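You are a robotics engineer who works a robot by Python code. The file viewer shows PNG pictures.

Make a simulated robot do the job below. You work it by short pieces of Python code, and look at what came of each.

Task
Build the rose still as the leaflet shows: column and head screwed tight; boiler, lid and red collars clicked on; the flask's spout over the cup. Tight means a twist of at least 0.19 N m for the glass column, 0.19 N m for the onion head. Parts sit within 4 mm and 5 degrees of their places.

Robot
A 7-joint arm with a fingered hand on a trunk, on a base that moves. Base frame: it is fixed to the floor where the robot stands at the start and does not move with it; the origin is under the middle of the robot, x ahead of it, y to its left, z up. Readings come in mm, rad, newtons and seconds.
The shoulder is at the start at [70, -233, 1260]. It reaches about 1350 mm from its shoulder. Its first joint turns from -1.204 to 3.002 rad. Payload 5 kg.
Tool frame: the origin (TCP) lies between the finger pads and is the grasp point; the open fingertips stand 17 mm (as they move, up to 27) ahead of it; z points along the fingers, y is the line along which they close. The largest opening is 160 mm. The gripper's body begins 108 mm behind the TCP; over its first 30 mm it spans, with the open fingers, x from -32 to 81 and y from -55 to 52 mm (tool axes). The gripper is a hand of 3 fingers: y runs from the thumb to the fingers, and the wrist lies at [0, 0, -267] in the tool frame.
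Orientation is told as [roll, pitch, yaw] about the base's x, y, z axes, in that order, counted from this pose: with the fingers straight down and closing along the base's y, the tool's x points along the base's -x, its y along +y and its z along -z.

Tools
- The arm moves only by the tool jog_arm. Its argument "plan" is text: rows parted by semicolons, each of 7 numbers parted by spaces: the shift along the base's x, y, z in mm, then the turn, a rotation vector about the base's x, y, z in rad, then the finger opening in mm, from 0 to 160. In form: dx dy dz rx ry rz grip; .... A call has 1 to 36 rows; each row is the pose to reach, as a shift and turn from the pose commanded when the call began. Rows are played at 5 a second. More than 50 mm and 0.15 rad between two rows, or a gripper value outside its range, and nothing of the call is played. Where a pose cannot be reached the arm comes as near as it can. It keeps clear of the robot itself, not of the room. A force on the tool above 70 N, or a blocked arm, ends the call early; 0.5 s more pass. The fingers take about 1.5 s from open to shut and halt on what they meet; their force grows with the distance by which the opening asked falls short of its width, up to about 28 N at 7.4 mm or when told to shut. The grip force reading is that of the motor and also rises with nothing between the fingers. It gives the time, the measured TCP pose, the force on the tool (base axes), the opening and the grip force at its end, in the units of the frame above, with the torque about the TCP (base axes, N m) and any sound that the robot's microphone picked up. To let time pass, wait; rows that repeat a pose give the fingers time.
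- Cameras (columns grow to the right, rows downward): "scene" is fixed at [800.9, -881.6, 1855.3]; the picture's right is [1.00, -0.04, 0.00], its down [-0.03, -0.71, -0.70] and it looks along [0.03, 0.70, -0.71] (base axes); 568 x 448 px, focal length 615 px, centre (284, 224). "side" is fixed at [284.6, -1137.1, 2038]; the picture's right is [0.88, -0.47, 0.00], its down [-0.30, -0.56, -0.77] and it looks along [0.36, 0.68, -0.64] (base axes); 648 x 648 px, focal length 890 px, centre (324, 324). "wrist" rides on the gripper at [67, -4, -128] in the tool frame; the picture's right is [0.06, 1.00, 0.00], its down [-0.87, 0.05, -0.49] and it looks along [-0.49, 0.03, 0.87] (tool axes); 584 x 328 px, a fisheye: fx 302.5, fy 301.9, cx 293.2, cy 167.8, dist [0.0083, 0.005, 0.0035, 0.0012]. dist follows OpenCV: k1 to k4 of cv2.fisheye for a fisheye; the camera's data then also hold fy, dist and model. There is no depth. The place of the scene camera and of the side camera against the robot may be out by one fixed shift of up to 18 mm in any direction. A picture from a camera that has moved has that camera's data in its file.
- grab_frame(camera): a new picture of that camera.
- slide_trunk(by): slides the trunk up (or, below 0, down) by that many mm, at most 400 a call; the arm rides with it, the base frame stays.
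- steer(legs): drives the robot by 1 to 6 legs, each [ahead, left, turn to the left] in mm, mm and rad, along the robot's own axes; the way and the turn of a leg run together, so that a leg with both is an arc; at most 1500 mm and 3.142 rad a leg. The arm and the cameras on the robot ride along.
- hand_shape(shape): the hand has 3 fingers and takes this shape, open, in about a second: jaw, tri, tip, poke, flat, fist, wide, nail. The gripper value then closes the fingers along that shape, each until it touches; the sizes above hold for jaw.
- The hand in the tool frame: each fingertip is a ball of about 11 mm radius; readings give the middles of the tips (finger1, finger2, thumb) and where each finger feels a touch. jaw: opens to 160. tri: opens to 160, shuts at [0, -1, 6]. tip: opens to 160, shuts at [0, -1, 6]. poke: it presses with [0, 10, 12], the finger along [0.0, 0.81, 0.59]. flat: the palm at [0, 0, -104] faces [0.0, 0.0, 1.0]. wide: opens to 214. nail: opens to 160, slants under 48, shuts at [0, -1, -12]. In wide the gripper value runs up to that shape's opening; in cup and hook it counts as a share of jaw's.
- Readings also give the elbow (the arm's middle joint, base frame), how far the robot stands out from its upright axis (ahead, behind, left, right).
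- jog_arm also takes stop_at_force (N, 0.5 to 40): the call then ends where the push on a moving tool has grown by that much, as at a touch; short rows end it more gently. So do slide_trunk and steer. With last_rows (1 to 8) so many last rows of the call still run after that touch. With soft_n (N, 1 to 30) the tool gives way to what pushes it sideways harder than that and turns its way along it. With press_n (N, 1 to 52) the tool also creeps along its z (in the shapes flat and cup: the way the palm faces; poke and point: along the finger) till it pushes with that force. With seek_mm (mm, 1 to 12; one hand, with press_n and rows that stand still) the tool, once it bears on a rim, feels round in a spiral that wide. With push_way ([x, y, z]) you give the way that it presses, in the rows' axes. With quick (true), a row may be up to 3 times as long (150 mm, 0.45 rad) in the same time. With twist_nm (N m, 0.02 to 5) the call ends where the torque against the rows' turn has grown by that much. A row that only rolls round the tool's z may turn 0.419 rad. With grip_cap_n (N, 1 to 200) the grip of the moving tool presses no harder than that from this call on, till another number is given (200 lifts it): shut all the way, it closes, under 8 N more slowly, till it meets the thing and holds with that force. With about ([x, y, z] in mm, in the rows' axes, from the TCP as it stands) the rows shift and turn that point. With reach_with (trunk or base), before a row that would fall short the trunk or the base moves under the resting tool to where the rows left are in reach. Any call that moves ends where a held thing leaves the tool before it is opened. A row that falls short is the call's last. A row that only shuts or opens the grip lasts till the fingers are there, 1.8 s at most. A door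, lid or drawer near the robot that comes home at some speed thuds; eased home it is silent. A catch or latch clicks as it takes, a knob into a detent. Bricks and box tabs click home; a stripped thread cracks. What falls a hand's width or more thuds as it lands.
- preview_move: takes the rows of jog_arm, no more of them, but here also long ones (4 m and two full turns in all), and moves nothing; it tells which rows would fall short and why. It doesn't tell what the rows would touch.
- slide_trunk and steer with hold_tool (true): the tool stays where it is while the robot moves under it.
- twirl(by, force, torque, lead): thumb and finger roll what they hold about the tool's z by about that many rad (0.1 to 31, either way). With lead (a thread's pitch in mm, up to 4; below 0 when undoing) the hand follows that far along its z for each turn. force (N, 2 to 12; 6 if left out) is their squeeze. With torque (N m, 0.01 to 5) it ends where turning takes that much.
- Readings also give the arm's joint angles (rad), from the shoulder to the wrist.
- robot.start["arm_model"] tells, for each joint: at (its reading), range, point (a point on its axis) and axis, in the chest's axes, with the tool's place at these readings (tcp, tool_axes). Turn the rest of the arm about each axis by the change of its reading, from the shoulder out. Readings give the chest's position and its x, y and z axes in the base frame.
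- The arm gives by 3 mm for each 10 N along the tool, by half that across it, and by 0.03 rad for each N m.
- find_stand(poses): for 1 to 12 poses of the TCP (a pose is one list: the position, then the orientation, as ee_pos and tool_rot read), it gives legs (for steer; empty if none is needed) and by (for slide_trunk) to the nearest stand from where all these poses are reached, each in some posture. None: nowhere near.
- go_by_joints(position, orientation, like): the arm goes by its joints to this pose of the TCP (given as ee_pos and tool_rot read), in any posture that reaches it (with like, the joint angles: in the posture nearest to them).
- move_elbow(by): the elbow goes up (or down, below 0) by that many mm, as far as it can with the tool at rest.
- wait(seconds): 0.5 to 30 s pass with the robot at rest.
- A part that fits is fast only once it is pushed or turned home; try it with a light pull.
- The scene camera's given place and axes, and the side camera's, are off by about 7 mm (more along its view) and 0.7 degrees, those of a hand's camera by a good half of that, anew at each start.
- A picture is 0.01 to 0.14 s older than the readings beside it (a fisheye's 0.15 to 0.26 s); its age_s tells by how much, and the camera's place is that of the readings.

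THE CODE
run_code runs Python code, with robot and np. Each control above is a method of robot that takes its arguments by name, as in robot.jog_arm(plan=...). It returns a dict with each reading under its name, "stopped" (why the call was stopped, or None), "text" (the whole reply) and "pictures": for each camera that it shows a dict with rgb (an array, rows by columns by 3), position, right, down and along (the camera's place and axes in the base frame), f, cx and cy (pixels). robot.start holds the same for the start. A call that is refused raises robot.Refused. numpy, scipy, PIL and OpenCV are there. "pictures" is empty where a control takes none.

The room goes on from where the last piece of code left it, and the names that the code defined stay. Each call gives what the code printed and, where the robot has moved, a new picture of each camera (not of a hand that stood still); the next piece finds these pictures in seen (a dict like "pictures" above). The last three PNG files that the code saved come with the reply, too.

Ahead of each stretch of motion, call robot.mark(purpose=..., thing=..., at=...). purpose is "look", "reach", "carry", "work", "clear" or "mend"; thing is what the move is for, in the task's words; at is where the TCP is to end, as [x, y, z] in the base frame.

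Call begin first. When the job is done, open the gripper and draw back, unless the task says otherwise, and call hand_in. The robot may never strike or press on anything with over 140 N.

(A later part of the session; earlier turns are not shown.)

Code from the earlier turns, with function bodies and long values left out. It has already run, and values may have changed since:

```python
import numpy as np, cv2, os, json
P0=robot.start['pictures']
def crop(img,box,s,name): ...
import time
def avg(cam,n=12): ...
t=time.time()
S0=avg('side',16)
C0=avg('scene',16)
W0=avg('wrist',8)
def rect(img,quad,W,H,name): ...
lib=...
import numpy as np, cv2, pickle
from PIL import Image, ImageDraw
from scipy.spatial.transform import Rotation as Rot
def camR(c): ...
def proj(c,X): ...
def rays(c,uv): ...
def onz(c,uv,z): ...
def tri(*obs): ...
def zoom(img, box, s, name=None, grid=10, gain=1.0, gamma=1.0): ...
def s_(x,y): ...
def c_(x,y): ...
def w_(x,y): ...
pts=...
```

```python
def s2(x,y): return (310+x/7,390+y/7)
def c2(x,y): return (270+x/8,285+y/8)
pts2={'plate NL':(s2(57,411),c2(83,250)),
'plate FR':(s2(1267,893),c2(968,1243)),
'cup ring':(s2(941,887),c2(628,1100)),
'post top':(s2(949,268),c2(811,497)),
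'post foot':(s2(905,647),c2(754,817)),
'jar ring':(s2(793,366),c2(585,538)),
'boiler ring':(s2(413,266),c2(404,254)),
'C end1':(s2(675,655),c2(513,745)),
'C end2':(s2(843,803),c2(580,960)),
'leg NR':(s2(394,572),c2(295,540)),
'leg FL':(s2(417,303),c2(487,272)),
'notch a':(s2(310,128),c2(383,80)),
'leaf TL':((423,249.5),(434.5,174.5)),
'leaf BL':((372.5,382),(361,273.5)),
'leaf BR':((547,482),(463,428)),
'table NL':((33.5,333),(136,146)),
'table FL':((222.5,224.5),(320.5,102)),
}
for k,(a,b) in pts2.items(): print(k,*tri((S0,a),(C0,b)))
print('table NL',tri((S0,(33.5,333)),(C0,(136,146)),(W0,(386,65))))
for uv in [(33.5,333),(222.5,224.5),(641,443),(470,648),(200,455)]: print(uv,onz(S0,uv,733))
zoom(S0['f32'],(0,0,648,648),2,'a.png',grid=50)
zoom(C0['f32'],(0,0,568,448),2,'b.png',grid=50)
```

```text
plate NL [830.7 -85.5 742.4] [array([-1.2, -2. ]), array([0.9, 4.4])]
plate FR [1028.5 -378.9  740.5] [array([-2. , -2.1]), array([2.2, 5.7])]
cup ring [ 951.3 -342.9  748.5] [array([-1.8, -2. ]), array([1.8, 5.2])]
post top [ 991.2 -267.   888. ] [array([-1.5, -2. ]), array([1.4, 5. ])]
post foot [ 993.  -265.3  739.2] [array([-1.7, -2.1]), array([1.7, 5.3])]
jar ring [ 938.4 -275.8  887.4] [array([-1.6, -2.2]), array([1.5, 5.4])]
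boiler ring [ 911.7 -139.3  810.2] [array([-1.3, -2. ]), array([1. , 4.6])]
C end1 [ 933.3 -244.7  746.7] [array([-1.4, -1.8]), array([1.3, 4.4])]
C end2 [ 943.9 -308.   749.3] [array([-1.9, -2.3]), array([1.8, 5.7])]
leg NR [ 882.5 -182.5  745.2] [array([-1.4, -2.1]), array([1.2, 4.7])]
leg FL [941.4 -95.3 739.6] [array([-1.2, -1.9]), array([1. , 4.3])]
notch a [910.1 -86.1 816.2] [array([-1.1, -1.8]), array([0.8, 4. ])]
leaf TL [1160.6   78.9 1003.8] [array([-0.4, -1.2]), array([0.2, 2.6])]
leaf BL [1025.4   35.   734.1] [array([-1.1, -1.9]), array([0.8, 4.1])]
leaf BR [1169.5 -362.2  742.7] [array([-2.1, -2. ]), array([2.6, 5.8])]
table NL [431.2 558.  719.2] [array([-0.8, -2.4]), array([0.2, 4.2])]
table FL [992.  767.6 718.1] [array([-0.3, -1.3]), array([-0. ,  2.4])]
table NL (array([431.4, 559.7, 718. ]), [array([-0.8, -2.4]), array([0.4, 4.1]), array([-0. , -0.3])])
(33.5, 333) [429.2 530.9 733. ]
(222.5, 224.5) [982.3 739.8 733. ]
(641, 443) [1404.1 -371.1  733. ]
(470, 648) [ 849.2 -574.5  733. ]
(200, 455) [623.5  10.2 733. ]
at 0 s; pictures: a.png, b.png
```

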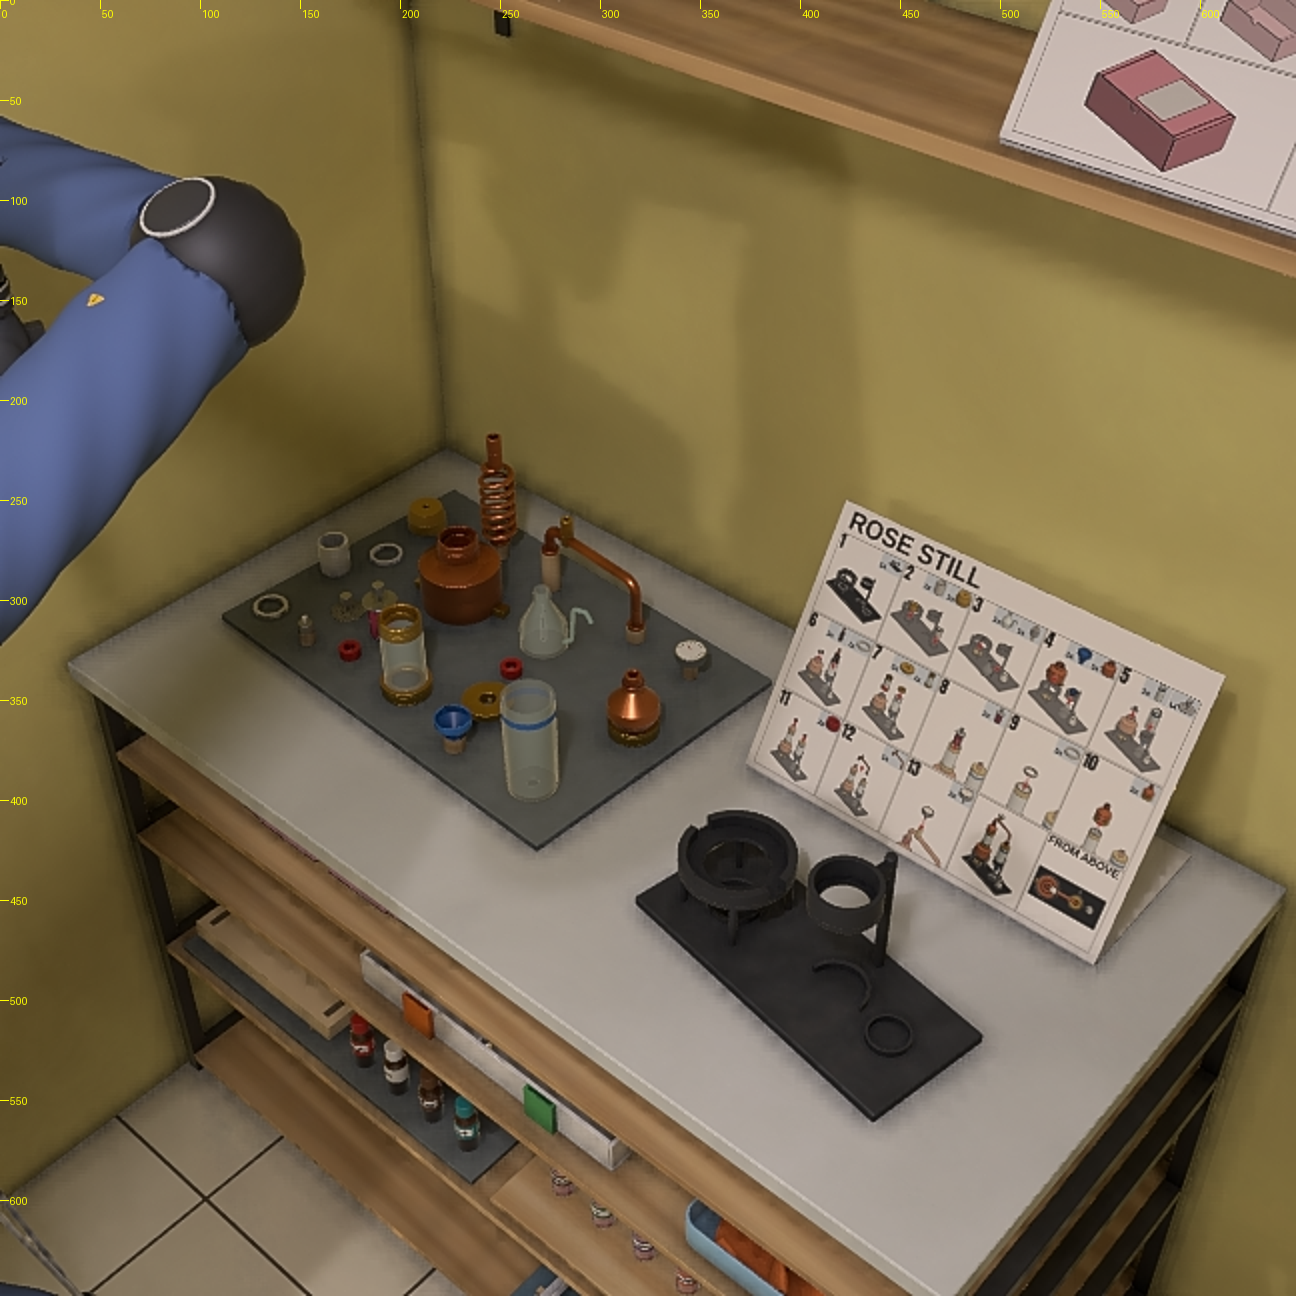

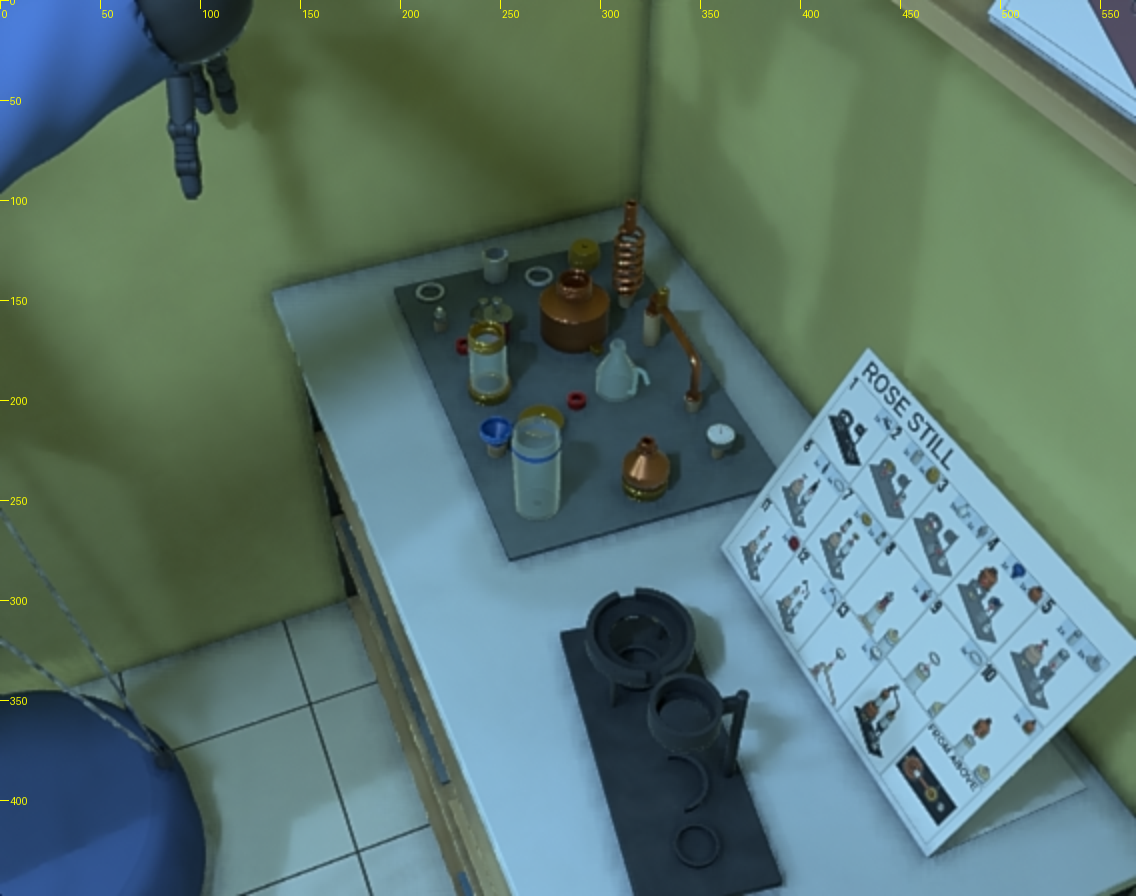

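```python
print('shelf leaflet corner',tri((S0,(500,69)),(C0,(495,8))))
for z in (1250,1300,1350,1400):
    a=onz(S0,[(240,2),(648,124)],z); b=onz(C0,[(456,1),(568,84)],z)
    n=np.array([.937,.35,0]); print(z,a@n,b@n)
lib2=r'''
AM=robot.start['arm_model']
Q0=np.array(AM['at']); QR=np.array(AM['range']); JP=np.array(AM['point'],float); JA=np.array(AM['axis'],float); JA/=np.linalg.norm(JA,axis=1)[:,None]
TCP0=np.array(AM['tcp'],float); TA0=np.array(AM['tool_axes'],float).T
def rv(v):
    v=np.array(v,float); return cv2.Rodrigues(v)[0]
def fk(q):
    R=np.eye(3); t=np.zeros(3); P=[];A=[]
    for i in range(7):
        p=R@JP[i]+t; a=R@JA[i]; P.append(p);A.append(a)
        Ri=rv(a*(q[i]-Q0[i])); R=Ri@R; t=Ri@(t-p)+p
    return R@TCP0+t,R@TA0,np.array(P),np.array(A)
RD=np.diag([-1.,1,-1])
def rpy2R(r): return Rot.from_euler('xyz',r).as_matrix()@RD
def R2rpy(R): return Rot.from_matrix(R@RD).as_euler('xyz')
def Rz(a): return rv([0,0,a])
def ik(p,R,q0,it=80,center=0.05):
    q=np.array(q0,float); mid=QR.mean(1); half=(QR[:,1]-QR[:,0])/2
    for k in range(it):
        x,Rx,P,A=fk(q)
        e=np.r_[(p-x)/300,Rot.from_matrix(R@Rx.T).as_rotvec()]
        J=np.r_[np.cross(A,x-P).T/300,A.T]
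        s=(q-mid)/half
        W=np.diag(1/(1+20*np.abs(s)**12))
        Ji=W@J.T@np.linalg.inv(J@W@J.T+1e-3*np.eye(6))
        g=-s**5*center*(1 if k<it-15 else 0)*5
        dq=Ji@e+(np.eye(7)-Ji@J)@g
        m=np.abs(dq).max()
        if m>0.3: dq*=0.3/m
        q=np.clip(q+dq,QR[:,0],QR[:,1])
    x,Rx,P,A=fk(q)
    return q,np.linalg.norm(p-x),np.linalg.norm(Rot.from_matrix(R@Rx.T).as_rotvec()),P
'''
open('lib2.py','w').write(lib2); exec(lib2)
np.set_printoptions(precision=2,suppress=True,linewidth=160)
x,R,P,A=fk(np.zeros(7)); print(x,R,P,A,sep='\n')
TH=np.radians(20.5)
targets={'cup':([764,558,770],TH),'burner':([894,585,760],TH),'ring1':([668,521,745],TH),'coil':([946,481,900],TH),'thermo':([1038,174,780],TH),'jar':([810,105,850],TH),'cupring':([951,-343,770],TH),'tripod':([912,-139,800],TH),'top':([912,-139,1170],TH)}
for (bu,bv,h,cz) in [(260,0,0,1260),(260,0,TH,1260),(260,0,0,1400),(260,0,TH,1400),(260,-50,TH+0.3,1400)]:
    b=Rz(TH)@[bu,bv,0]+np.array([0,0,cz]); print('--',bu,bv,h,cz)
    for k,(p,yaw) in targets.items():
        q,e,er,P=ik(Rz(-h)@(np.array(p)-b),Rz(yaw-h)@RD,Q0)
        print(k,q,round(e),round(er,2),(Rz(-TH)@(Rz(h)@P[3]+b)).round())
```

```text
shelf leaflet corner (array([1096.9, -163.3, 1493.7]), [array([ 0. , -0.9]), array([-0.5,  2.3])])
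1250 [1372.2 1433.7] [1277.1 1276.4]
1300 [1276.8 1334.4] [1208.1 1207.5]
1350 [1181.4 1235.1] [1139.1 1138.5]
1400 [1086.  1135.8] [1070.2 1069.6]
[   70.48  -233.26 -1346.01]
[[-0.  1.  0.]
 [ 1.  0.  0.]
 [ 0.  0. -1.]]
[[   65.2   -145.8      0.7 ]
 [   65.23  -233.8      0.65]
 [   65.9   -233.71  -167.87]
 [  105.09  -233.5   -560.78]
 [   69.05  -233.38  -985.1 ]
 [   69.43  -233.4  -1079.31]
 [   69.64  -233.34 -1134.31]]
[[ 0. -1. -0.]
 [-1.  0. -0.]
 [ 0.  0. -1.]
 [ 0. -1. -0.]
 [-1. -0. -0.]
 [ 0. -1. -0.]
 [ 0.  0. -1.]]
-- 260 0 0 1260
cup [ 1.41 -0.4  -1.7   1.23 -1.47 -0.12  1.33] 42 0.05 [ 792. -177. 1176.]
burner [ 1.37 -0.4  -1.64  0.79 -1.47 -0.14  0.96] 126 0.13 [ 789. -176. 1160.]
ring1 [ 1.39 -0.4  -1.76  1.49 -1.44 -0.15  1.56] 15 0.02 [ 790. -177. 1165.]
coil [ 1.79 -0.35 -1.91  1.16 -1.27  0.36  1.17] 0 0.0 [ 792. -209. 1361.]
thermo [ 1.67  0.14 -2.01  1.45 -1.16  0.15  0.96] 0 0.0 [ 749. -477. 1301.]
jar [ 1.83  0.31 -2.01  2.13 -1.14  0.03  1.41] 0 0.0 [ 687. -559. 1385.]
cupring [ 1.67  1.   -2.01  1.78 -1.21 -0.02  0.41] 0 0.0 [ 393. -783. 1279.]
tripod [ 1.73  0.74 -2.04  1.98 -1.2  -0.03  0.85] 0 0.0 [ 521. -726. 1316.]
top [ 2.43  0.66 -2.2   1.99 -1.27  0.58  0.85] 0 0.0 [ 423. -653. 1598.]
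-- 260 0 0.35779249665883756 1260
cup [ 1.65 -0.11 -1.97  1.54 -1.16  0.1   1.65] 0 0.0 [ 879. -138. 1294.]
burner [ 1.61 -0.12 -1.99  1.21 -1.18  0.19  1.36] 0 0.0 [ 879. -132. 1270.]
ring1 [ 1.62 -0.12 -1.97  1.73 -1.16 -0.01  1.84] 0 0.0 [ 878. -131. 1274.]
coil [ 1.85  0.08 -2.03  1.47 -1.17  0.32  1.4 ] 0 0.0 [ 870. -244. 1403.]
thermo [ 1.68  0.6  -2.01  1.7  -1.18  0.05  1.08] 0 0.0 [ 806. -524. 1299.]
jar [ 1.84  0.72 -2.06  2.32 -1.21 -0.05  1.53] 0 0.0 [ 756. -581. 1364.]
cupring [ 1.44  1.53 -1.73  1.93 -1.3  -0.1   0.39] 0 0.0 [ 386. -793. 1247.]
tripod [ 1.77  1.24 -2.07  2.16 -1.28 -0.11  0.88] 0 0.0 [ 537. -755. 1286.]
top [ 2.8   1.04 -2.51  2.16 -1.47  0.54  0.87] 0 0.0 [ 456. -707. 1536.]
-- 260 0 0 1400
cup [ 1.1  -0.4  -1.64  1.03 -1.47 -0.43  1.11] 46 0.05 [ 747. -160. 1173.]
burner [ 1.05 -0.4  -1.33  0.53 -1.41 -0.66  0.63] 174 0.16 [ 741. -159. 1160.]
ring1 [ 1.13 -0.4  -1.82  1.31 -1.4  -0.37  1.38] 4 0.0 [ 751. -163. 1180.]
coil [ 1.54 -0.36 -1.89  1.04 -1.29  0.13  1.06] 0 0.0 [ 800. -205. 1373.]
thermo [ 1.44  0.12 -1.95  1.29 -1.15 -0.02  0.83] 0 0.0 [ 748. -466. 1313.]
jar [ 1.56  0.31 -2.02  2.   -1.16 -0.18  1.3 ] 0 0.0 [ 701. -563. 1383.]
cupring [ 1.34  0.96 -1.83  1.63 -1.14 -0.16  0.3 ] 0 0.0 [ 405. -773. 1312.]
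tripod [ 1.45  0.73 -1.94  1.84 -1.16 -0.2   0.73] 0 0.0 [ 527. -721. 1333.]
top [ 2.18  0.72 -2.13  2.05 -1.24  0.34  0.9 ] 0 0.0 [ 469. -696. 1642.]
-- 260 0 0.35779249665883756 1400
cup [ 1.4  -0.11 -1.96  1.37 -1.18 -0.09  1.5 ] 0 0.0 [ 869. -135. 1296.]
burner [ 1.37 -0.15 -1.93  1.01 -1.19  0.    1.2 ] 0 0.0 [ 862. -117. 1279.]
ring1 [ 1.35 -0.12 -1.98  1.55 -1.18 -0.21  1.67] 0 0.0 [ 863. -135. 1269.]
coil [ 1.63  0.07 -2.    1.38 -1.16  0.14  1.32] 0 0.0 [ 888. -240. 1421.]
thermo [ 1.42  0.58 -1.92  1.55 -1.15 -0.11  0.96] 0 0.0 [ 807. -514. 1319.]
jar [ 1.53  0.72 -2.02  2.18 -1.19 -0.29  1.41] 0 0.0 [ 768. -579. 1370.]
cupring [ 0.92  1.43 -1.45  1.79 -1.08 -0.19  0.3 ] 0 0.0 [ 420. -785. 1334.]
tripod [ 1.3   1.2  -1.81  2.01 -1.16 -0.29  0.76] 0 0.0 [ 550. -745. 1330.]
top [ 2.49  1.17 -2.38  2.23 -1.42  0.28  0.94] 0 0.0 [ 494. -742. 1576.]
-- 260 -50 0.6577924966588375 1400
cup [ 1.42  0.14 -1.96  1.48 -1.15 -0.11  1.65] 0 0.0 [ 933. -132. 1306.]
burner [ 1.4   0.15 -1.93  1.19 -1.15 -0.02  1.37] 0 0.0 [ 932. -138. 1293.]
ring1 [ 1.37  0.11 -1.98  1.63 -1.16 -0.22  1.82] 0 0.0 [ 924. -117. 1278.]
coil [ 1.64  0.38 -2.    1.53 -1.17  0.08  1.46] 0 0.0 [ 954. -263. 1423.]
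thermo [ 1.38  0.91 -1.87  1.72 -1.14 -0.18  1.09] 0 0.0 [ 864. -548. 1319.]
jar [ 1.49  0.98 -2.01  2.31 -1.21 -0.37  1.57] 0 0.0 [ 847. -582. 1358.]
cupring [ 0.49  1.74 -1.37  1.95 -0.7  -0.14  0.46] 0 0.0 [ 536. -795. 1457.]
tripod [ 0.77  1.52 -1.37  2.15 -1.08 -0.35  0.84] 0 0.0 [ 607. -772. 1357.]
top [ 0.18  2.17 -0.31  2.4  -1.07  0.32  1.06] 0 0.0 [ 510. -710. 1708.]
at 0 s; pictures: none, as the robot has not moved
```

```python
lib3=r'''
LOG=[]; VIEWS={}
ST={}
def note(r,show=True):
    for k in ('ee_pos','tool_rot','contact_force','torque','gripper_width','gripper_force','fingertips','joint angles','elbow','robot x, y, heading','chest position','chest axes','clock','shape'):
        if k in r: ST[k]=r[k]
    ST['r']=r
    LOG.append({k:v for k,v in r.items() if k!='pictures'})
    if show:
        print('t',r.get('clock'),'pos',r.get('ee_pos'),'rot',r.get('tool_rot'),'F',r.get('contact_force'),'T',r.get('torque'),'w',r.get('gripper_width'),'gf',r.get('gripper_force'),'STOP:' if r.get('stopped') else '',r.get('stopped') or '')
        known=('clock','ee_pos','tool_rot','contact_force','torque','gripper_width','gripper_force','shape','fingertips','joint angles','elbow','trunk travel','robot x, y','stands out','chest position','chest axes')
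        ex=[l for l in r['text'].split('\n') if l.strip() and not l.startswith(known)]
        if ex: print('   ',' | '.join(ex))
    return r
def pos(): return np.array(ST['ee_pos'],float)
def ori(): return rpy2R(ST['tool_rot'])
def snap(name,cam='wrist',n=4):
    fs=[]
    for i in range(n):
        p=robot.grab_frame(camera=cam)['pictures'][cam]; fs.append(p['rgb'].astype(np.float32))
    q=dict(p); q['f32']=np.mean(fs,0); q['rgb']=np.clip(q['f32'],0,255).astype(np.uint8)
    q['ee']=pos(); q['R']=ori(); q['tips']=np.array(ST['fingertips']); q['cam']=cam; q['name']=name; q['q']=np.array(ST['joint angles'])
    VIEWS[name]=q
    os.makedirs('views',exist_ok=True); pickle.dump({k:v for k,v in q.items() if k!='f32'},open('views/'+name+'.pkl','wb'))
    return q
'''
open('lib3.py','w').write(lib3); exec(lib3)
note(robot.start,False)
W0.update(ee=pos(),R=ori(),tips=np.array(ST['fingertips']),cam='wrist',name='W0',q=np.array(ST['joint angles'])); VIEWS['W0']=W0
S0.update(cam='side',name='S0'); C0.update(cam='scene',name='C0'); VIEWS['S0']=S0; VIEWS['C0']=C0
d=Rz(TH)@[245,-15,0]; print(d)
robot.mark(purpose='reach',thing='cup',at=[float(x) for x in pos()+d])
r=note(robot.steer(legs=[[float(d[0]),float(d[1]),0]]))
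print(r['text'])
if not r['stopped']:
    snap('W1')
    r=note(robot.steer(legs=[[0,0,float(TH)]],hold_tool=True)); print(r['text'])
    snap('W2')
    zoom(VIEWS['W2']['f32'],(0,0,584,328),2.5,'a.png',grid=50,gamma=0.8)
```

```text
[234.74  71.75   0.  ]
t 2.5 pos [661.8, 474.9, 1085.3] rot [-0.002, 0.004, -0.004] F [0.2, -0.6, -0.4] T [0.02, 0.03, 0.02] w 159.9 gf 0.2  
clock: 2.5
ee_pos: [661.8, 474.9, 1085.3]
tool_rot: [-0.002, 0.004, -0.004]
contact_force: [0.2, -0.6, -0.4]
torque: [0.02, 0.03, 0.02]
gripper_width: 159.9
gripper_force: 0.2
shape: jaw
fingertips: [[14.8, 90.2, 7.0], [-15.6, 90.1, 7.0], [-0.1, -91.7, 5.1]]
joint angles: [1.988, -0.342, -1.491, 1.677, -1.461, 0.38, 2.056]
elbow: [774.3, 58.0, 1472.9]
trunk travel left (down, up): [-650.0, 290.0]
robot x, y, heading: [235.3, 69.8, -0.004]
stands out: [644.0, 280.0, 507.0, 321.0]
chest position: [240.0, 70.3, 1259.4]
chest axes: [[1.0, -0.0028, -0.0042], [0.0028, 1.0, -0.0006], [0.0042, 0.0005, 1.0]]
t 5.9 pos [663.0, 471.8, 1086.9] rot [0.0, 0.003, -0.005] F [-0.1, -0.2, 0.3] T [0.0, 0.0, -0.01] w 159.9 gf 0.1  
clock: 5.9
ee_pos: [663.0, 471.8, 1086.9]
tool_rot: [0.0, 0.003, -0.005]
contact_force: [-0.1, -0.2, 0.3]
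torque: [0.0, 0.0, -0.01]
gripper_width: 159.9
gripper_force: 0.1
shape: jaw
fingertips: [[14.8, 90.2, 7.0], [-14.7, 89.8, 5.8], [-0.1, -91.7, 5.1]]
joint angles: [1.953, 0.005, -1.553, 1.88, -1.466, 0.367, 2.257]
elbow: [860.0, 87.0, 1472.9]
trunk travel left (down, up): [-650.0, 290.0]
robot x, y, heading: [231.8, 68.3, 0.353]
stands out: [689.0, 280.0, 333.0, 305.0]
chest position: [240.1, 70.1, 1259.9]
chest axes: [[0.9377, 0.3474, -0.0045], [-0.3474, 0.9377, 0.001], [0.0046, 0.0006, 1.0]]
at 6 s; pictures: scene, wrist, side, a.png
```

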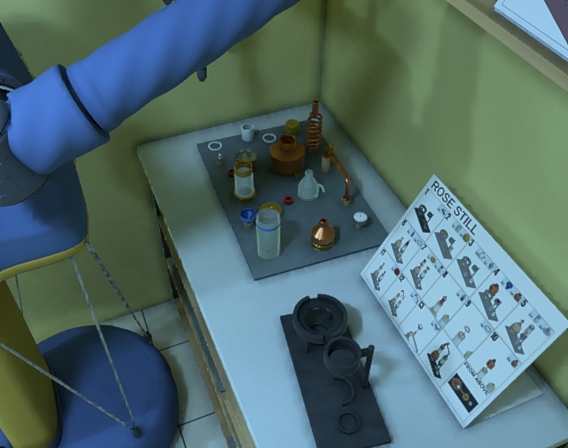

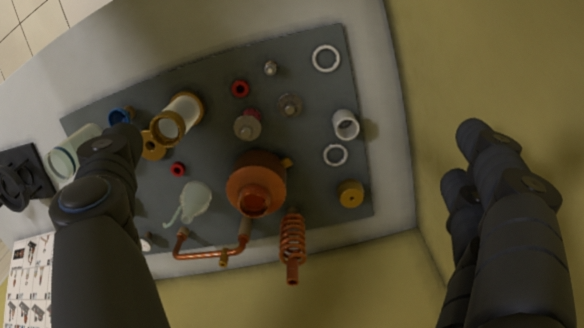

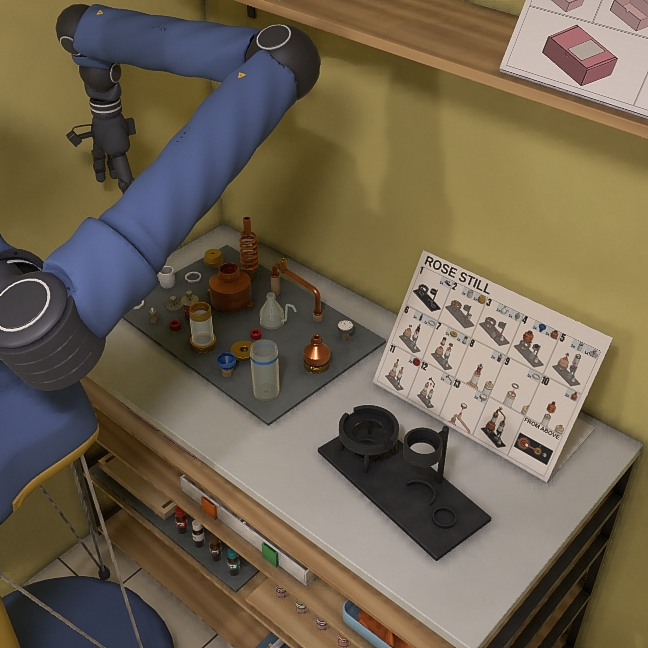

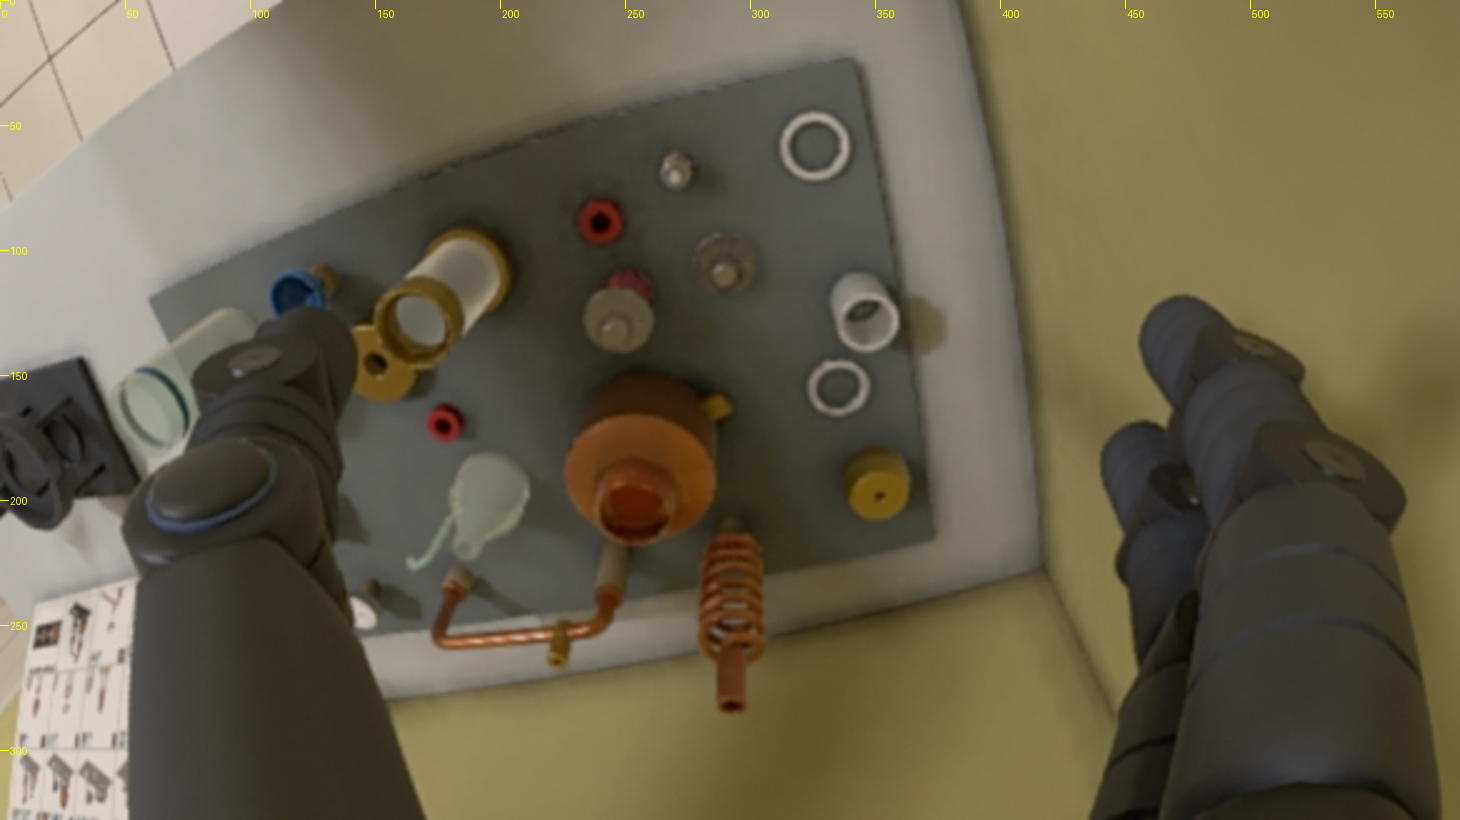

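```python
np.set_printoptions(precision=4,suppress=True,linewidth=160)
for k in ('W0','W1','W2'):
    v=VIEWS[k]; R=v['R']
    print(k,R.T@(v['position']-v['ee']),(camR(v)@R).ravel())
def fkw(L):
    x,R,P,A=fk(L['joint angles']); C=np.array(L['chest axes']).T
    return np.array(L['chest position'])+C@x, C@R
for L in LOG:
    x,R=fkw(L); print(x-np.array(L['ee_pos']),R2rpy(R)-np.array(L['tool_rot']))
r=robot.grab_frame(camera='wrist'); print({k:v for k,v in r.items() if k!='pictures'}); print({k:v for k,v in r['pictures']['wrist'].items() if k!='rgb'})
S1=snap('S1','side',8); C1=snap('C1','scene',8)
print(np.abs(S1['position']-S0['position']).max())
zoom(VIEWS['W1']['f32'],(130,20,390,300),5,'a.png',grid=10,gamma=0.75)
zoom(S0['f32'],(110,205,390,425),5,'b.png',grid=10,gamma=0.7)
```

```text
W0 [  66.2541   -2.3    -126.9677] [ 0.0615  0.9982  0.0023 -0.8683  0.0546 -0.4929 -0.492   0.0283  0.87  ]
W1 [  64.2878   -6.511  -127.9311] [ 0.0626  0.9981 -0.0002 -0.8686  0.0543 -0.4925 -0.4915  0.031   0.8703]
W2 [  66.1706   -3.029  -128.2021] [ 0.0635  0.998  -0.0026 -0.8688  0.054  -0.4922 -0.4911  0.0335  0.8704]
[-3.6521  1.3231  3.5375] [ 0.0005 -0.0054  0.    ]
[-3.1255 -2.1893  2.7887] [ 0.0019 -0.0061  0.0012]
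[-4.156  -2.4713  1.9556] [ 0.0037 -0.0026  0.0012]
{'stopped': None, 'text': 'taken', 'taken': ''}
{'position': array([ 597.2,  469.1, 1215.3]), 'right': array([-0.0585,  0.9983,  0.0028]), 'down': array([0.8705, 0.0496, 0.4896]), 'along': array([ 0.4886,  0.0311, -0.8719]), 'f': 302.5, 'cx': 293.2, 'cy': 167.8, 'fy': 301.9, 'dist': array([0.0083, 0.005 , 0.0035, 0.0012]), 'model': 'fisheye', 'age_s': 0.234}
0.0
at 6 s; pictures: a.png, b.png
```

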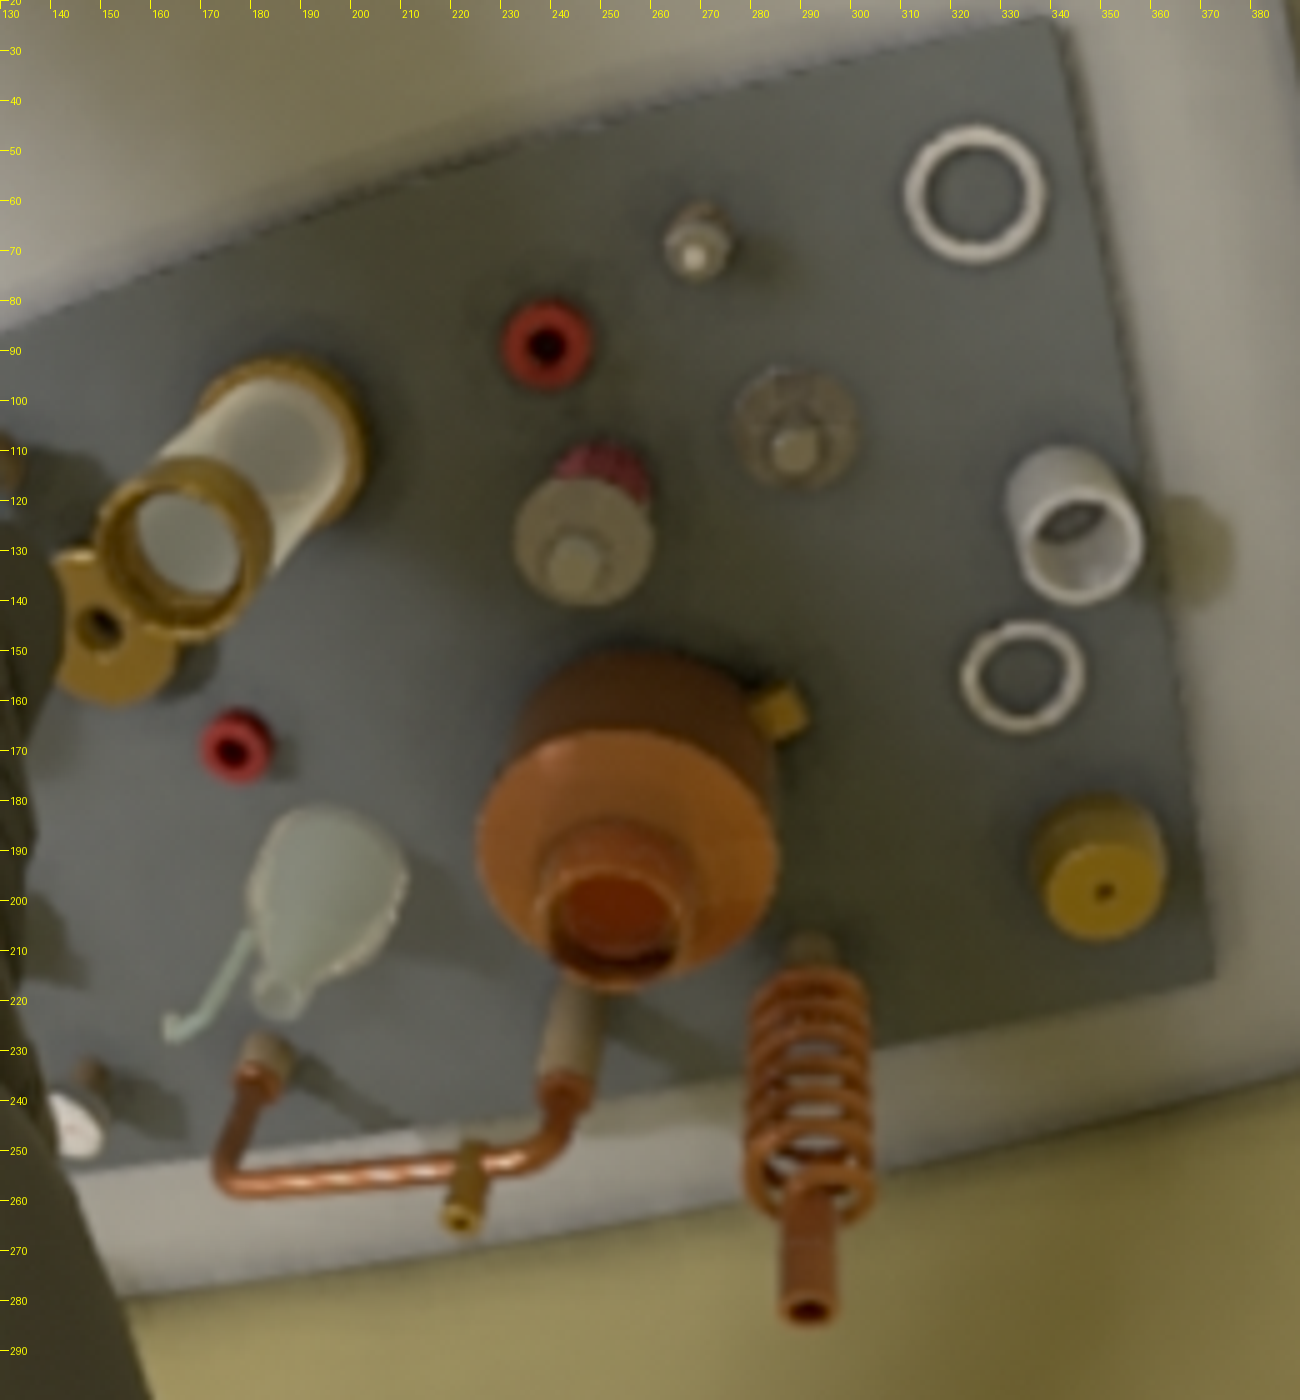

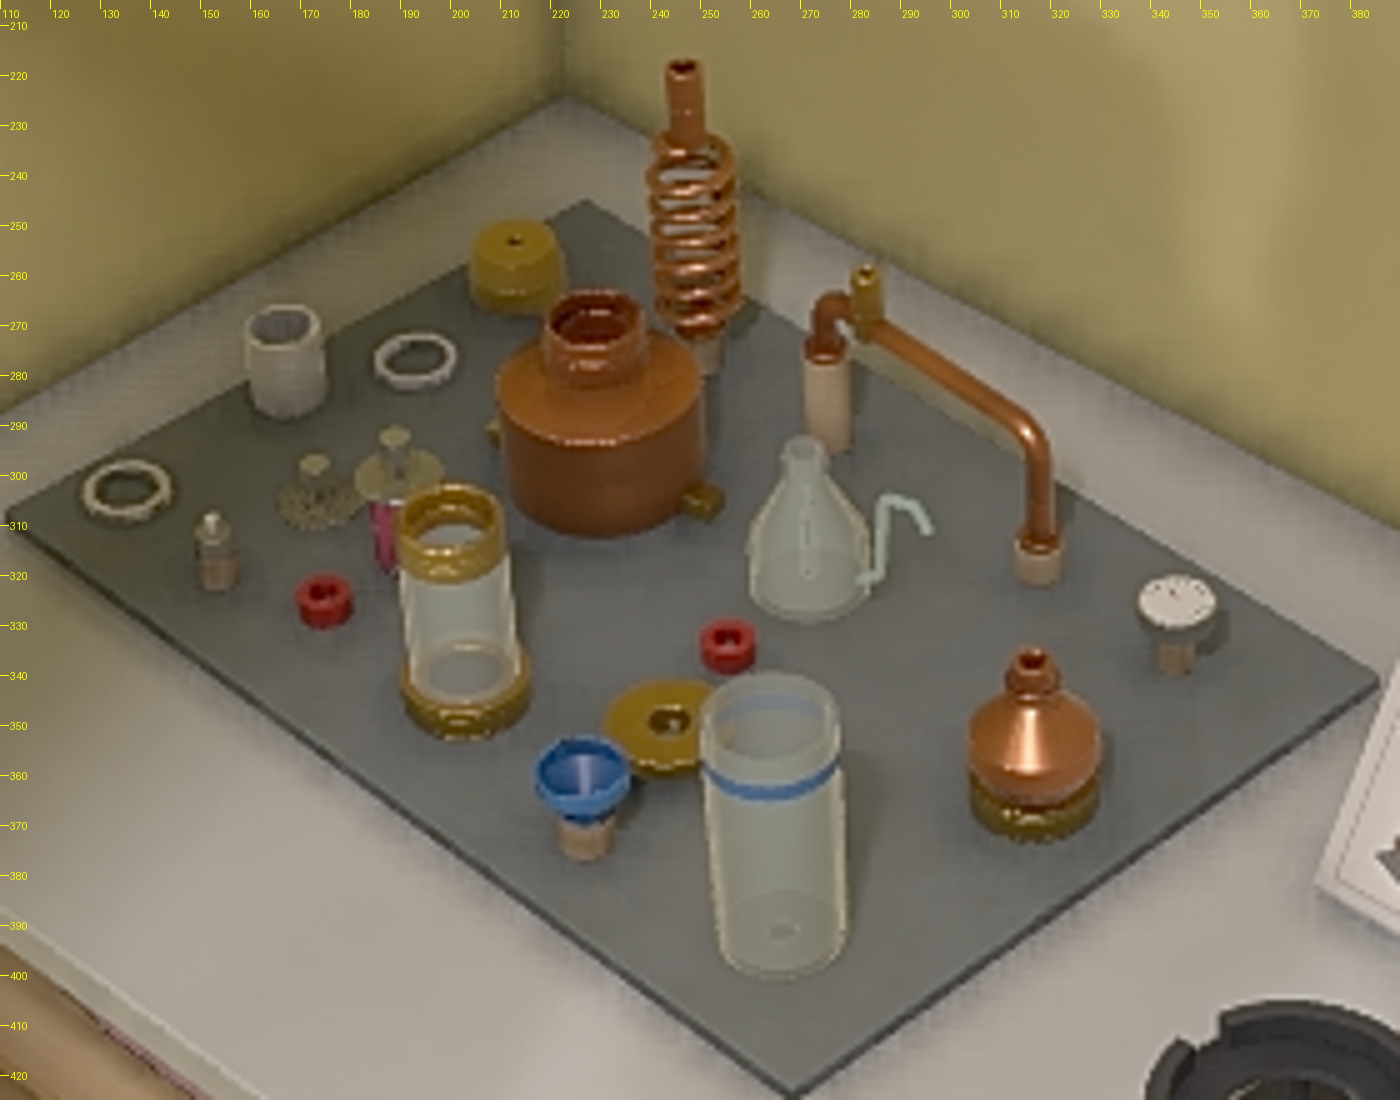

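```python
lib4=r'''
from scipy.optimize import least_squares
from scipy.ndimage import map_coordinates, gaussian_filter
CAMP=np.array([66.8,-4.,-128.]); 
_r=np.array([0.0625,0.998,0.]); _a=np.array([-0.4915,0.0308,0.8703]); _a-= _r*(_a@_r)/(_r@_r); _r/=np.linalg.norm(_r); _a/=np.linalg.norm(_a)
CAMR=np.array([_r,np.cross(_a,_r),_a])   # rows: cam axes in tool frame
def fused(v):
    # tool pose from both readings
    R2=camR(v).T@CAMR; U,_,Vt=np.linalg.svd(R2); R2=U@Vt
    R=Rot.from_matrix([v['R'],R2]).mean().as_matrix()
    return (v['ee']+v['position']-R@CAMP)/2,R
def mkcam(v,p,Rc):
    c={k:v[k] for k in ('f','cx','cy','fy','dist','model','name') if k in v}
    c.update(position=p,right=Rc[0],down=Rc[1],along=Rc[2]); return c
PAR={}; PRI={}   # parameter values and priors (mean, sigma)
def setp(k,val,sig=None,keep=False):
    if keep and k in PAR: return
    PAR[k]=np.atleast_1d(np.array(val,float)).copy()
    if sig is not None: PRI[k]=(PAR[k].copy(),np.ones_like(PAR[k])*np.array(sig,float))
    else: PRI.pop(k,None)
setp('hand',np.zeros(6),[3,3,3,8,8,8])   # mm, mrad
setp('side',np.zeros(6),[14,14,14,12,12,12]); setp('scene',np.zeros(6),[14,14,14,12,12,12])
def toolpose(name,P=None):
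    P=P or PAR; v=VIEWS[name]
    if 'fus' not in v: v['fus']=fused(v)
    p,R=v['fus']; k='v:'+name
    if k not in PAR: setp(k,np.zeros(6),[.8,.8,.8,1.6,1.6,1.6])
    d=P.get(k,PAR[k]); return p+d[:3],rv(d[3:]/1000)@R
def cam(name,P=None):
    P=P or PAR; v=VIEWS[name]
    if v['cam']!='wrist':
        d=P[v['cam']]; Rc=camR(v); U,_,Vt=np.linalg.svd(Rc); Rc=U@Vt
        return mkcam(v,v['position']+d[:3],Rc@rv(d[3:]/1000).T)
    p,R=toolpose(name,P); h=P['hand']
    return mkcam(v,p+R@(CAMP+h[:3]),CAMR@rv(h[3:]/1000).T@R.T)
def solve(terms,free,scale=1.5,show=True,it=25):
    # terms: list of (keys, fn(P)->residuals in sigmas)
    free=[k for k in dict.fromkeys(free)]; off={}; n=0
    for k in free: off[k]=n; n+=len(PAR[k])
    for i in range(it):
        H=np.zeros((n,n)); g=np.zeros(n); cost=0; m=0
        for keys,fn in terms:
            ks=[k for k in dict.fromkeys(keys) if k in off]
            if not ks: continue
            r=fn(PAR)
            if len(r)==0: continue
            cols=[];J=[]
            for k in ks:
                a=PAR[k]
                for j in range(len(a)):
                    o=a[j]; a[j]=o+1e-2; J.append((fn(PAR)-r)/1e-2); a[j]=o; cols.append(off[k]+j)
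            J=np.array(J).T; w=1/(1+(r/scale)**2)*getattr(fn,'w',1.0)
            H[np.ix_(cols,cols)]+=J.T@(J*w[:,None]); g[cols]+=J.T@(r*w); cost+=np.sum(np.minimum(r*r,9)); m+=len(r)
        for k in free:
            s=slice(off[k],off[k]+len(PAR[k]))
            if k in PRI: mu,sg=PRI[k]; H[s,s]+=np.diag(1/sg**2); g[s]+=(PAR[k]-mu)/sg**2
            else: H[s,s]+=np.eye(len(PAR[k]))*1e-4
        d=-np.linalg.solve(H,g)
        for k in free: PAR[k]+=d[off[k]:off[k]+len(PAR[k])]
        if np.abs(d).max()<0.01: break
    sd=np.sqrt(np.diag(np.linalg.inv(H))); SD={k:sd[off[k]:off[k]+len(PAR[k])] for k in free}
    if show: print('rms',round(np.sqrt(cost/max(m,1)),2),'n',m,'it',i)
    return SD
def vkeys(name):
    v=VIEWS[name]
    if v['cam']!='wrist': return [v['cam']]
    toolpose(name); return ['hand','v:'+name]
OBS={}  # point name -> {view: uv}
def addpt(k,**o):
    OBS.setdefault(k,{}).update({a:b for a,b in o.items() if b is not None})
    if 'p:'+k not in PAR and len(OBS[k])>1: setp('p:'+k,tri(*[(cam(a),b) for a,b in OBS[k].items()])[0])
def ptterms(sig=0.35):
    T=[]
    for k,o in OBS.items():
        if 'p:'+k not in PAR: continue
        for vn,uv in o.items():
            T.append((vkeys(vn)+['p:'+k],lambda P,k=k,vn=vn,uv=uv:(proj(cam(vn,P),P['p:'+k])[0]-uv)/sig))
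    return T
def allkeys(T): return [k for t in T for k in t[0]]
'''
open('lib4.py','w').write(lib4); exec(lib4)
np.set_printoptions(precision=1,suppress=True,linewidth=160)
for k,(a,b,c) in pts.items(): addpt(k,S0=a,C0=b,W0=c)
for k,(a,b) in pts2.items(): addpt(k,S0=a,C0=b)
def w1(x,y): return (130+x/5,20+y/5)
def w2(x,y): return (x/2.5,y/2.5)
for k,a,b in [('mat near L',w1(1056,14),w2(856,58)),('mat far L',w1(1216,977),w2(936,537)),('mat near R',None,w2(149,298)),('ring1',w1(975,194),w2(815,146)),('ring2',w1(1023,676),w2(838,387)),('cup top',w1(1080,548),w2(868,324)),('burner',w1(1105,891),w2(880,495)),('wick',w1(694,256),w2(675,175)),('sieve',w1(794,452),w2(724,273)),('basket',w1(575,566),w2(614,331)),('collar1',w1(547,346),w2(601,222)),('collar2',w1(234,751),w2(443,426)),('column',w1(183,560),w2(418,328)),('boiler',w1(611,930),w2(633,513)),('coil',w1(809,1310),w2(731,705)),('flask',w1(279,997),w2(466,548)),('lid',w1(101,627),w2(377,363)),('socket',w1(460,1221),w2(557,659))]:
    addpt(k,W1=a,W2=b)
T=ptterms(); SD=solve(T,allkeys(T),scale=20); SD=solve(T,allkeys(T))
for k in PAR: print(k,PAR[k],SD.get(k))
```

```text
rms 0.66 n 254 it 3
rms 0.68 n 254 it 8
hand [-0.2  0.5  1.1 -4.4 -0.5 -4.1] [2.9 2.9 2.9 5.  4.2 3.6]
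side [3.  0.4 9.7 7.7 2.9 2.4] [7.4 7.6 8.1 4.3 4.8 3.8]
scene [ -6.3 -11.4  14.2   3.4  -6.2   4. ] [6.6 6.5 7.  4.4 5.  3.7]
v:W0 [ 0.3  0.3  0.1  1.1 -1.1 -1. ] [0.7 0.7 0.7 1.4 1.4 1.3]
p:mat near L [606.3 542.9 757.9] [3.6 3.9 3.7]
p:mat near R [771.2  27.1 758.4] [3.8 4.2 4.1]
p:mat far L [948.4 652.4 758.1] [4.1 4.5 4.4]
p:ring1 [660.8 523.  766.3] [3.6 3.9 3.7]
p:ring2 [818.3 555.  766.2] [3.7 4.  4. ]
p:cup top [756.3 560.  804.7] [3.6 3.9 3.8]
p:burner [886.8 590.3 791.5] [3.8 4.1 4. ]
p:wick [678.2 443.7 797.4] [3.5 3.7 3.6]
p:sieve [738.  474.5 786.3] [3.5 3.8 3.7]
p:basket [758.6 415.8 834.8] [3.5 3.6 3.5]
p:collar1 [712.7 398.8 773.6] [3.5 3.8 3.6]
p:collar2 [860.5 283.6 773.7] [3.7 3.9 3.8]
p:column [747.8 314.2 864.4] [3.4 3.6 3.4]
p:boiler [863.8 428.5 856.9] [3.5 3.7 3.7]
p:coil [941.9 490.9 932.5] [3.6 3.6 3.7]
p:flask [914.6 313.7 839.7] [3.6 3.8 3.8]
p:funnel [757.3 201.1 801.9] [3.6 3.8 3.7]
p:lid [812.  240.7 776.8] [3.7 3.9 3.8]
p:jar [805.5 109.5 885.8] [3.6 4.9 4.7]
p:head [937.2 136.1 839. ] [3.9 5.1 5.1]
p:thermo [1034.5  185.3  797.1] [4.  4.2 4.4]
p:socket [977.3 376.9 874.6] [3.7 3.8 3.8]
p:plate NL [826.5 -80.8 759.7] [4.1 5.  5.5]
p:plate FR [1025.2 -373.5  755.8] [5.1 5.4 7. ]
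p:cup ring [ 947.6 -338.5  765.1] [4.8 5.3 6.6]
p:post top [ 987.8 -262.1  903.2] [4.6 5.3 6.2]
p:post foot [ 989.9 -259.1  753.9] [4.8 5.3 6.5]
p:jar ring [ 934.3 -272.   904. ] [4.5 5.2 6.1]
p:boiler ring [ 907.9 -134.1  826.3] [4.2 5.1 5.7]
p:C end1 [ 930.  -238.7  762. ] [4.6 5.3 6.2]
p:C end2 [ 940.1 -303.1  765.6] [4.7 5.3 6.5]
p:leg NR [ 878.6 -177.7  761.9] [4.4 5.1 5.9]
p:leg FL [938.1 -88.4 754.3] [4.3 5.1 5.8]
p:notch a [906.3 -80.6 832. ] [4.1 5.1 5.5]
p:leaf TL [1161.6   92.7 1013.4] [4.6 5.5 5.4]
p:leaf BL [1023.5   46.   745.9] [4.4 5.3 5.8]
p:leaf BR [1168.1 -354.1  754.4] [5.5 5.7 7.5]
p:table NL [425.6 558.3 743. ] [3.7 5.9 5.1]
p:table FL [988.4 783.5 733.2] [4.6 8.5 6.6]
v:W1 [-0.5  0.1  0.7  0.4  0.1  0.2] [0.6 0.6 0.6 1.3 1.4 1.2]
v:W2 [ 0.1 -0.4 -0.8 -1.4  0.9  1. ] [0.6 0.6 0.6 1.3 1.4 1.2]
at 6 s; pictures: none, as the robot has not moved
```

```python
lib5=r'''
def O(yaw,pitch=0,roll=0):
    # degrees; pitch>0: wrist leans to the camera's side; yaw 0: camera toward -x
    return Rz(np.radians(yaw))@rv([0,-np.radians(pitch),0])@rv([np.radians(roll),0,0])@RD
def meas(r):
    p=np.array(r['ee_pos'],float); R=rpy2R(r['tool_rot'])
    w=(r.get('pictures') or {}).get('wrist')
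    if w is not None:
        v=dict(w); v.update(ee=p,R=R); return fused(v)
    return p,R
CMD={}
def mkrows(wps,v=40,w=0.12,sm=3,start=None):
    # wps: (p,R,grip[,v]); None keeps the last value
    p0,R0,g0=start or (CMD['p'],CMD['R'],CMD['g'])
    Ps=[p0];Rs=[R0];Gs=[g0];Ts=[0.]
    for wp in wps:
        p=Ps[-1] if wp[0] is None else np.array(wp[0],float); R=Rs[-1] if wp[1] is None else wp[1]; g=Gs[-1] if wp[2] is None else wp[2]
        vv=wp[3] if len(wp)>3 else v
        a=np.linalg.norm(Rot.from_matrix(R@Rs[-1].T).as_rotvec())
        Ts.append(Ts[-1]+max(np.linalg.norm(p-Ps[-1])/vv,a/w,0.05)); Ps.append(p);Rs.append(R);Gs.append(g)
    from scipy.spatial.transform import Slerp
    n=max(1,int(np.ceil(Ts[-1]-1e-6))); t=np.linspace(0,Ts[-1],n+1); Ps=np.array(Ps)
    pp=np.array([np.interp(t,Ts,Ps[:,i]) for i in range(3)]).T; gg=np.interp(t,Ts,Gs); RR=Slerp(Ts,Rot.from_matrix(Rs))(t)
    out=[]
    for i in range(1,n+sm):
        idx=np.clip(np.arange(i-sm+1,i+1),0,n)
        out.append((pp[idx].mean(0),RR[idx].mean().as_matrix(),gg[idx].mean()))
    return out
def plan(rows):
    s=[]; last=np.zeros(3)
    for p,R,g in rows:
        r=Rot.from_matrix(R@CMD['R'].T).as_rotvec(); a=np.linalg.norm(r)
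        if a>1e-6:
            alt=r*(1-2*np.pi/a)
            if np.linalg.norm(alt-last)<np.linalg.norm(r-last): r=alt
        last=r; d=p-CMD['p']
        s.append('%.2f %.2f %.2f %.5f %.5f %.5f %.1f'%(*d,*r,g))
    return '; '.join(s)
def play(rows,show=True,alpha=0.25,**kw):
    r=note(robot.jog_arm(plan=plan(rows),**kw),show)
    p,R=meas(r); pc,Rc,g=rows[-1]
    F=np.linalg.norm(r['contact_force'])
    special=any(k in kw for k in ('press_n','soft_n','seek_mm'))
    if r['stopped'] or special or np.linalg.norm(p-pc)>8: CMD.update(p=p,R=R,g=g)
    else:
        a=alpha if F<4 else 0
        CMD.update(p=pc+a*(p-pc),R=rv(a*Rot.from_matrix(R@Rc.T).as_rotvec())@Rc,g=g)
    if show: print('    meas-cmd',(p-pc).round(1),(Rot.from_matrix(R@Rc.T).as_rotvec()*1000).round(0),'q',r['joint angles'],'elbow uvz',(Rz(-TH)@r['elbow']).round())
    return r
def prev(rows):
    r=robot.preview_move(plan=plan(rows[:36])); return r['text']
def go(wps,v=40,w=0.12,sm=3,**kw):
    rows=mkrows(wps,v,w,sm)
    while rows:
        r=play(rows[:36],**kw); rows=rows[36:]
        if r['stopped']: break
    return r
def mark(purpose,thing,at): robot.mark(purpose=purpose,thing=thing,at=[round(float(x),1) for x in at])
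def grip(g,n=1,**kw): return play([(CMD['p'],CMD['R'],g)]*n,**kw)
def tips(): return np.array(ST['fingertips'],float)
def tipsw(): return pos()+tips()@ori().T
'''
open('lib5.py','w').write(lib5); exec(lib5)
p,R=toolpose('W2'); CMD.update(p=p,R=R,g=160)
Rg=O(20.5,20); G=np.array([756.3,560,786]); pre=G-Rg[:,2]*110
rows=mkrows([(pre,Rg,64)],v=30); print(len(rows),pre); print(prev(rows))
# check the placing pose too
Rp=O(101,20); print(prev([(np.array([850,200,1020.]),O(40,20),40),(np.array([947,-338,1000.]),Rp,40),(np.array([947,-342,795.]),Rp,40)]))
```

```text
10 [721.1 546.8 889.4]
every row is in reach
fingertips at the last pose, as now bent (base frame): [[677.0, 628.0, 879.0], [703.0, 637.0, 890.0], [753.0, 462.0, 885.0]]
would fall short: row 2, 3 (row 2: joint 3, 5 at its end (1 is at the shoulder); short by 111.0 mm and 0.209 rad; another posture of the arm reaches the last pose; with reach_with the robot looks for a place from which the rows are in reach)
fingertips at the last pose, as now bent (base frame): [[859.0, -370.0, 784.0], [854.0, -343.0, 796.0], [1035.0, -322.0, 791.0]]
at 6 s; pictures: scene, wrist, side
```

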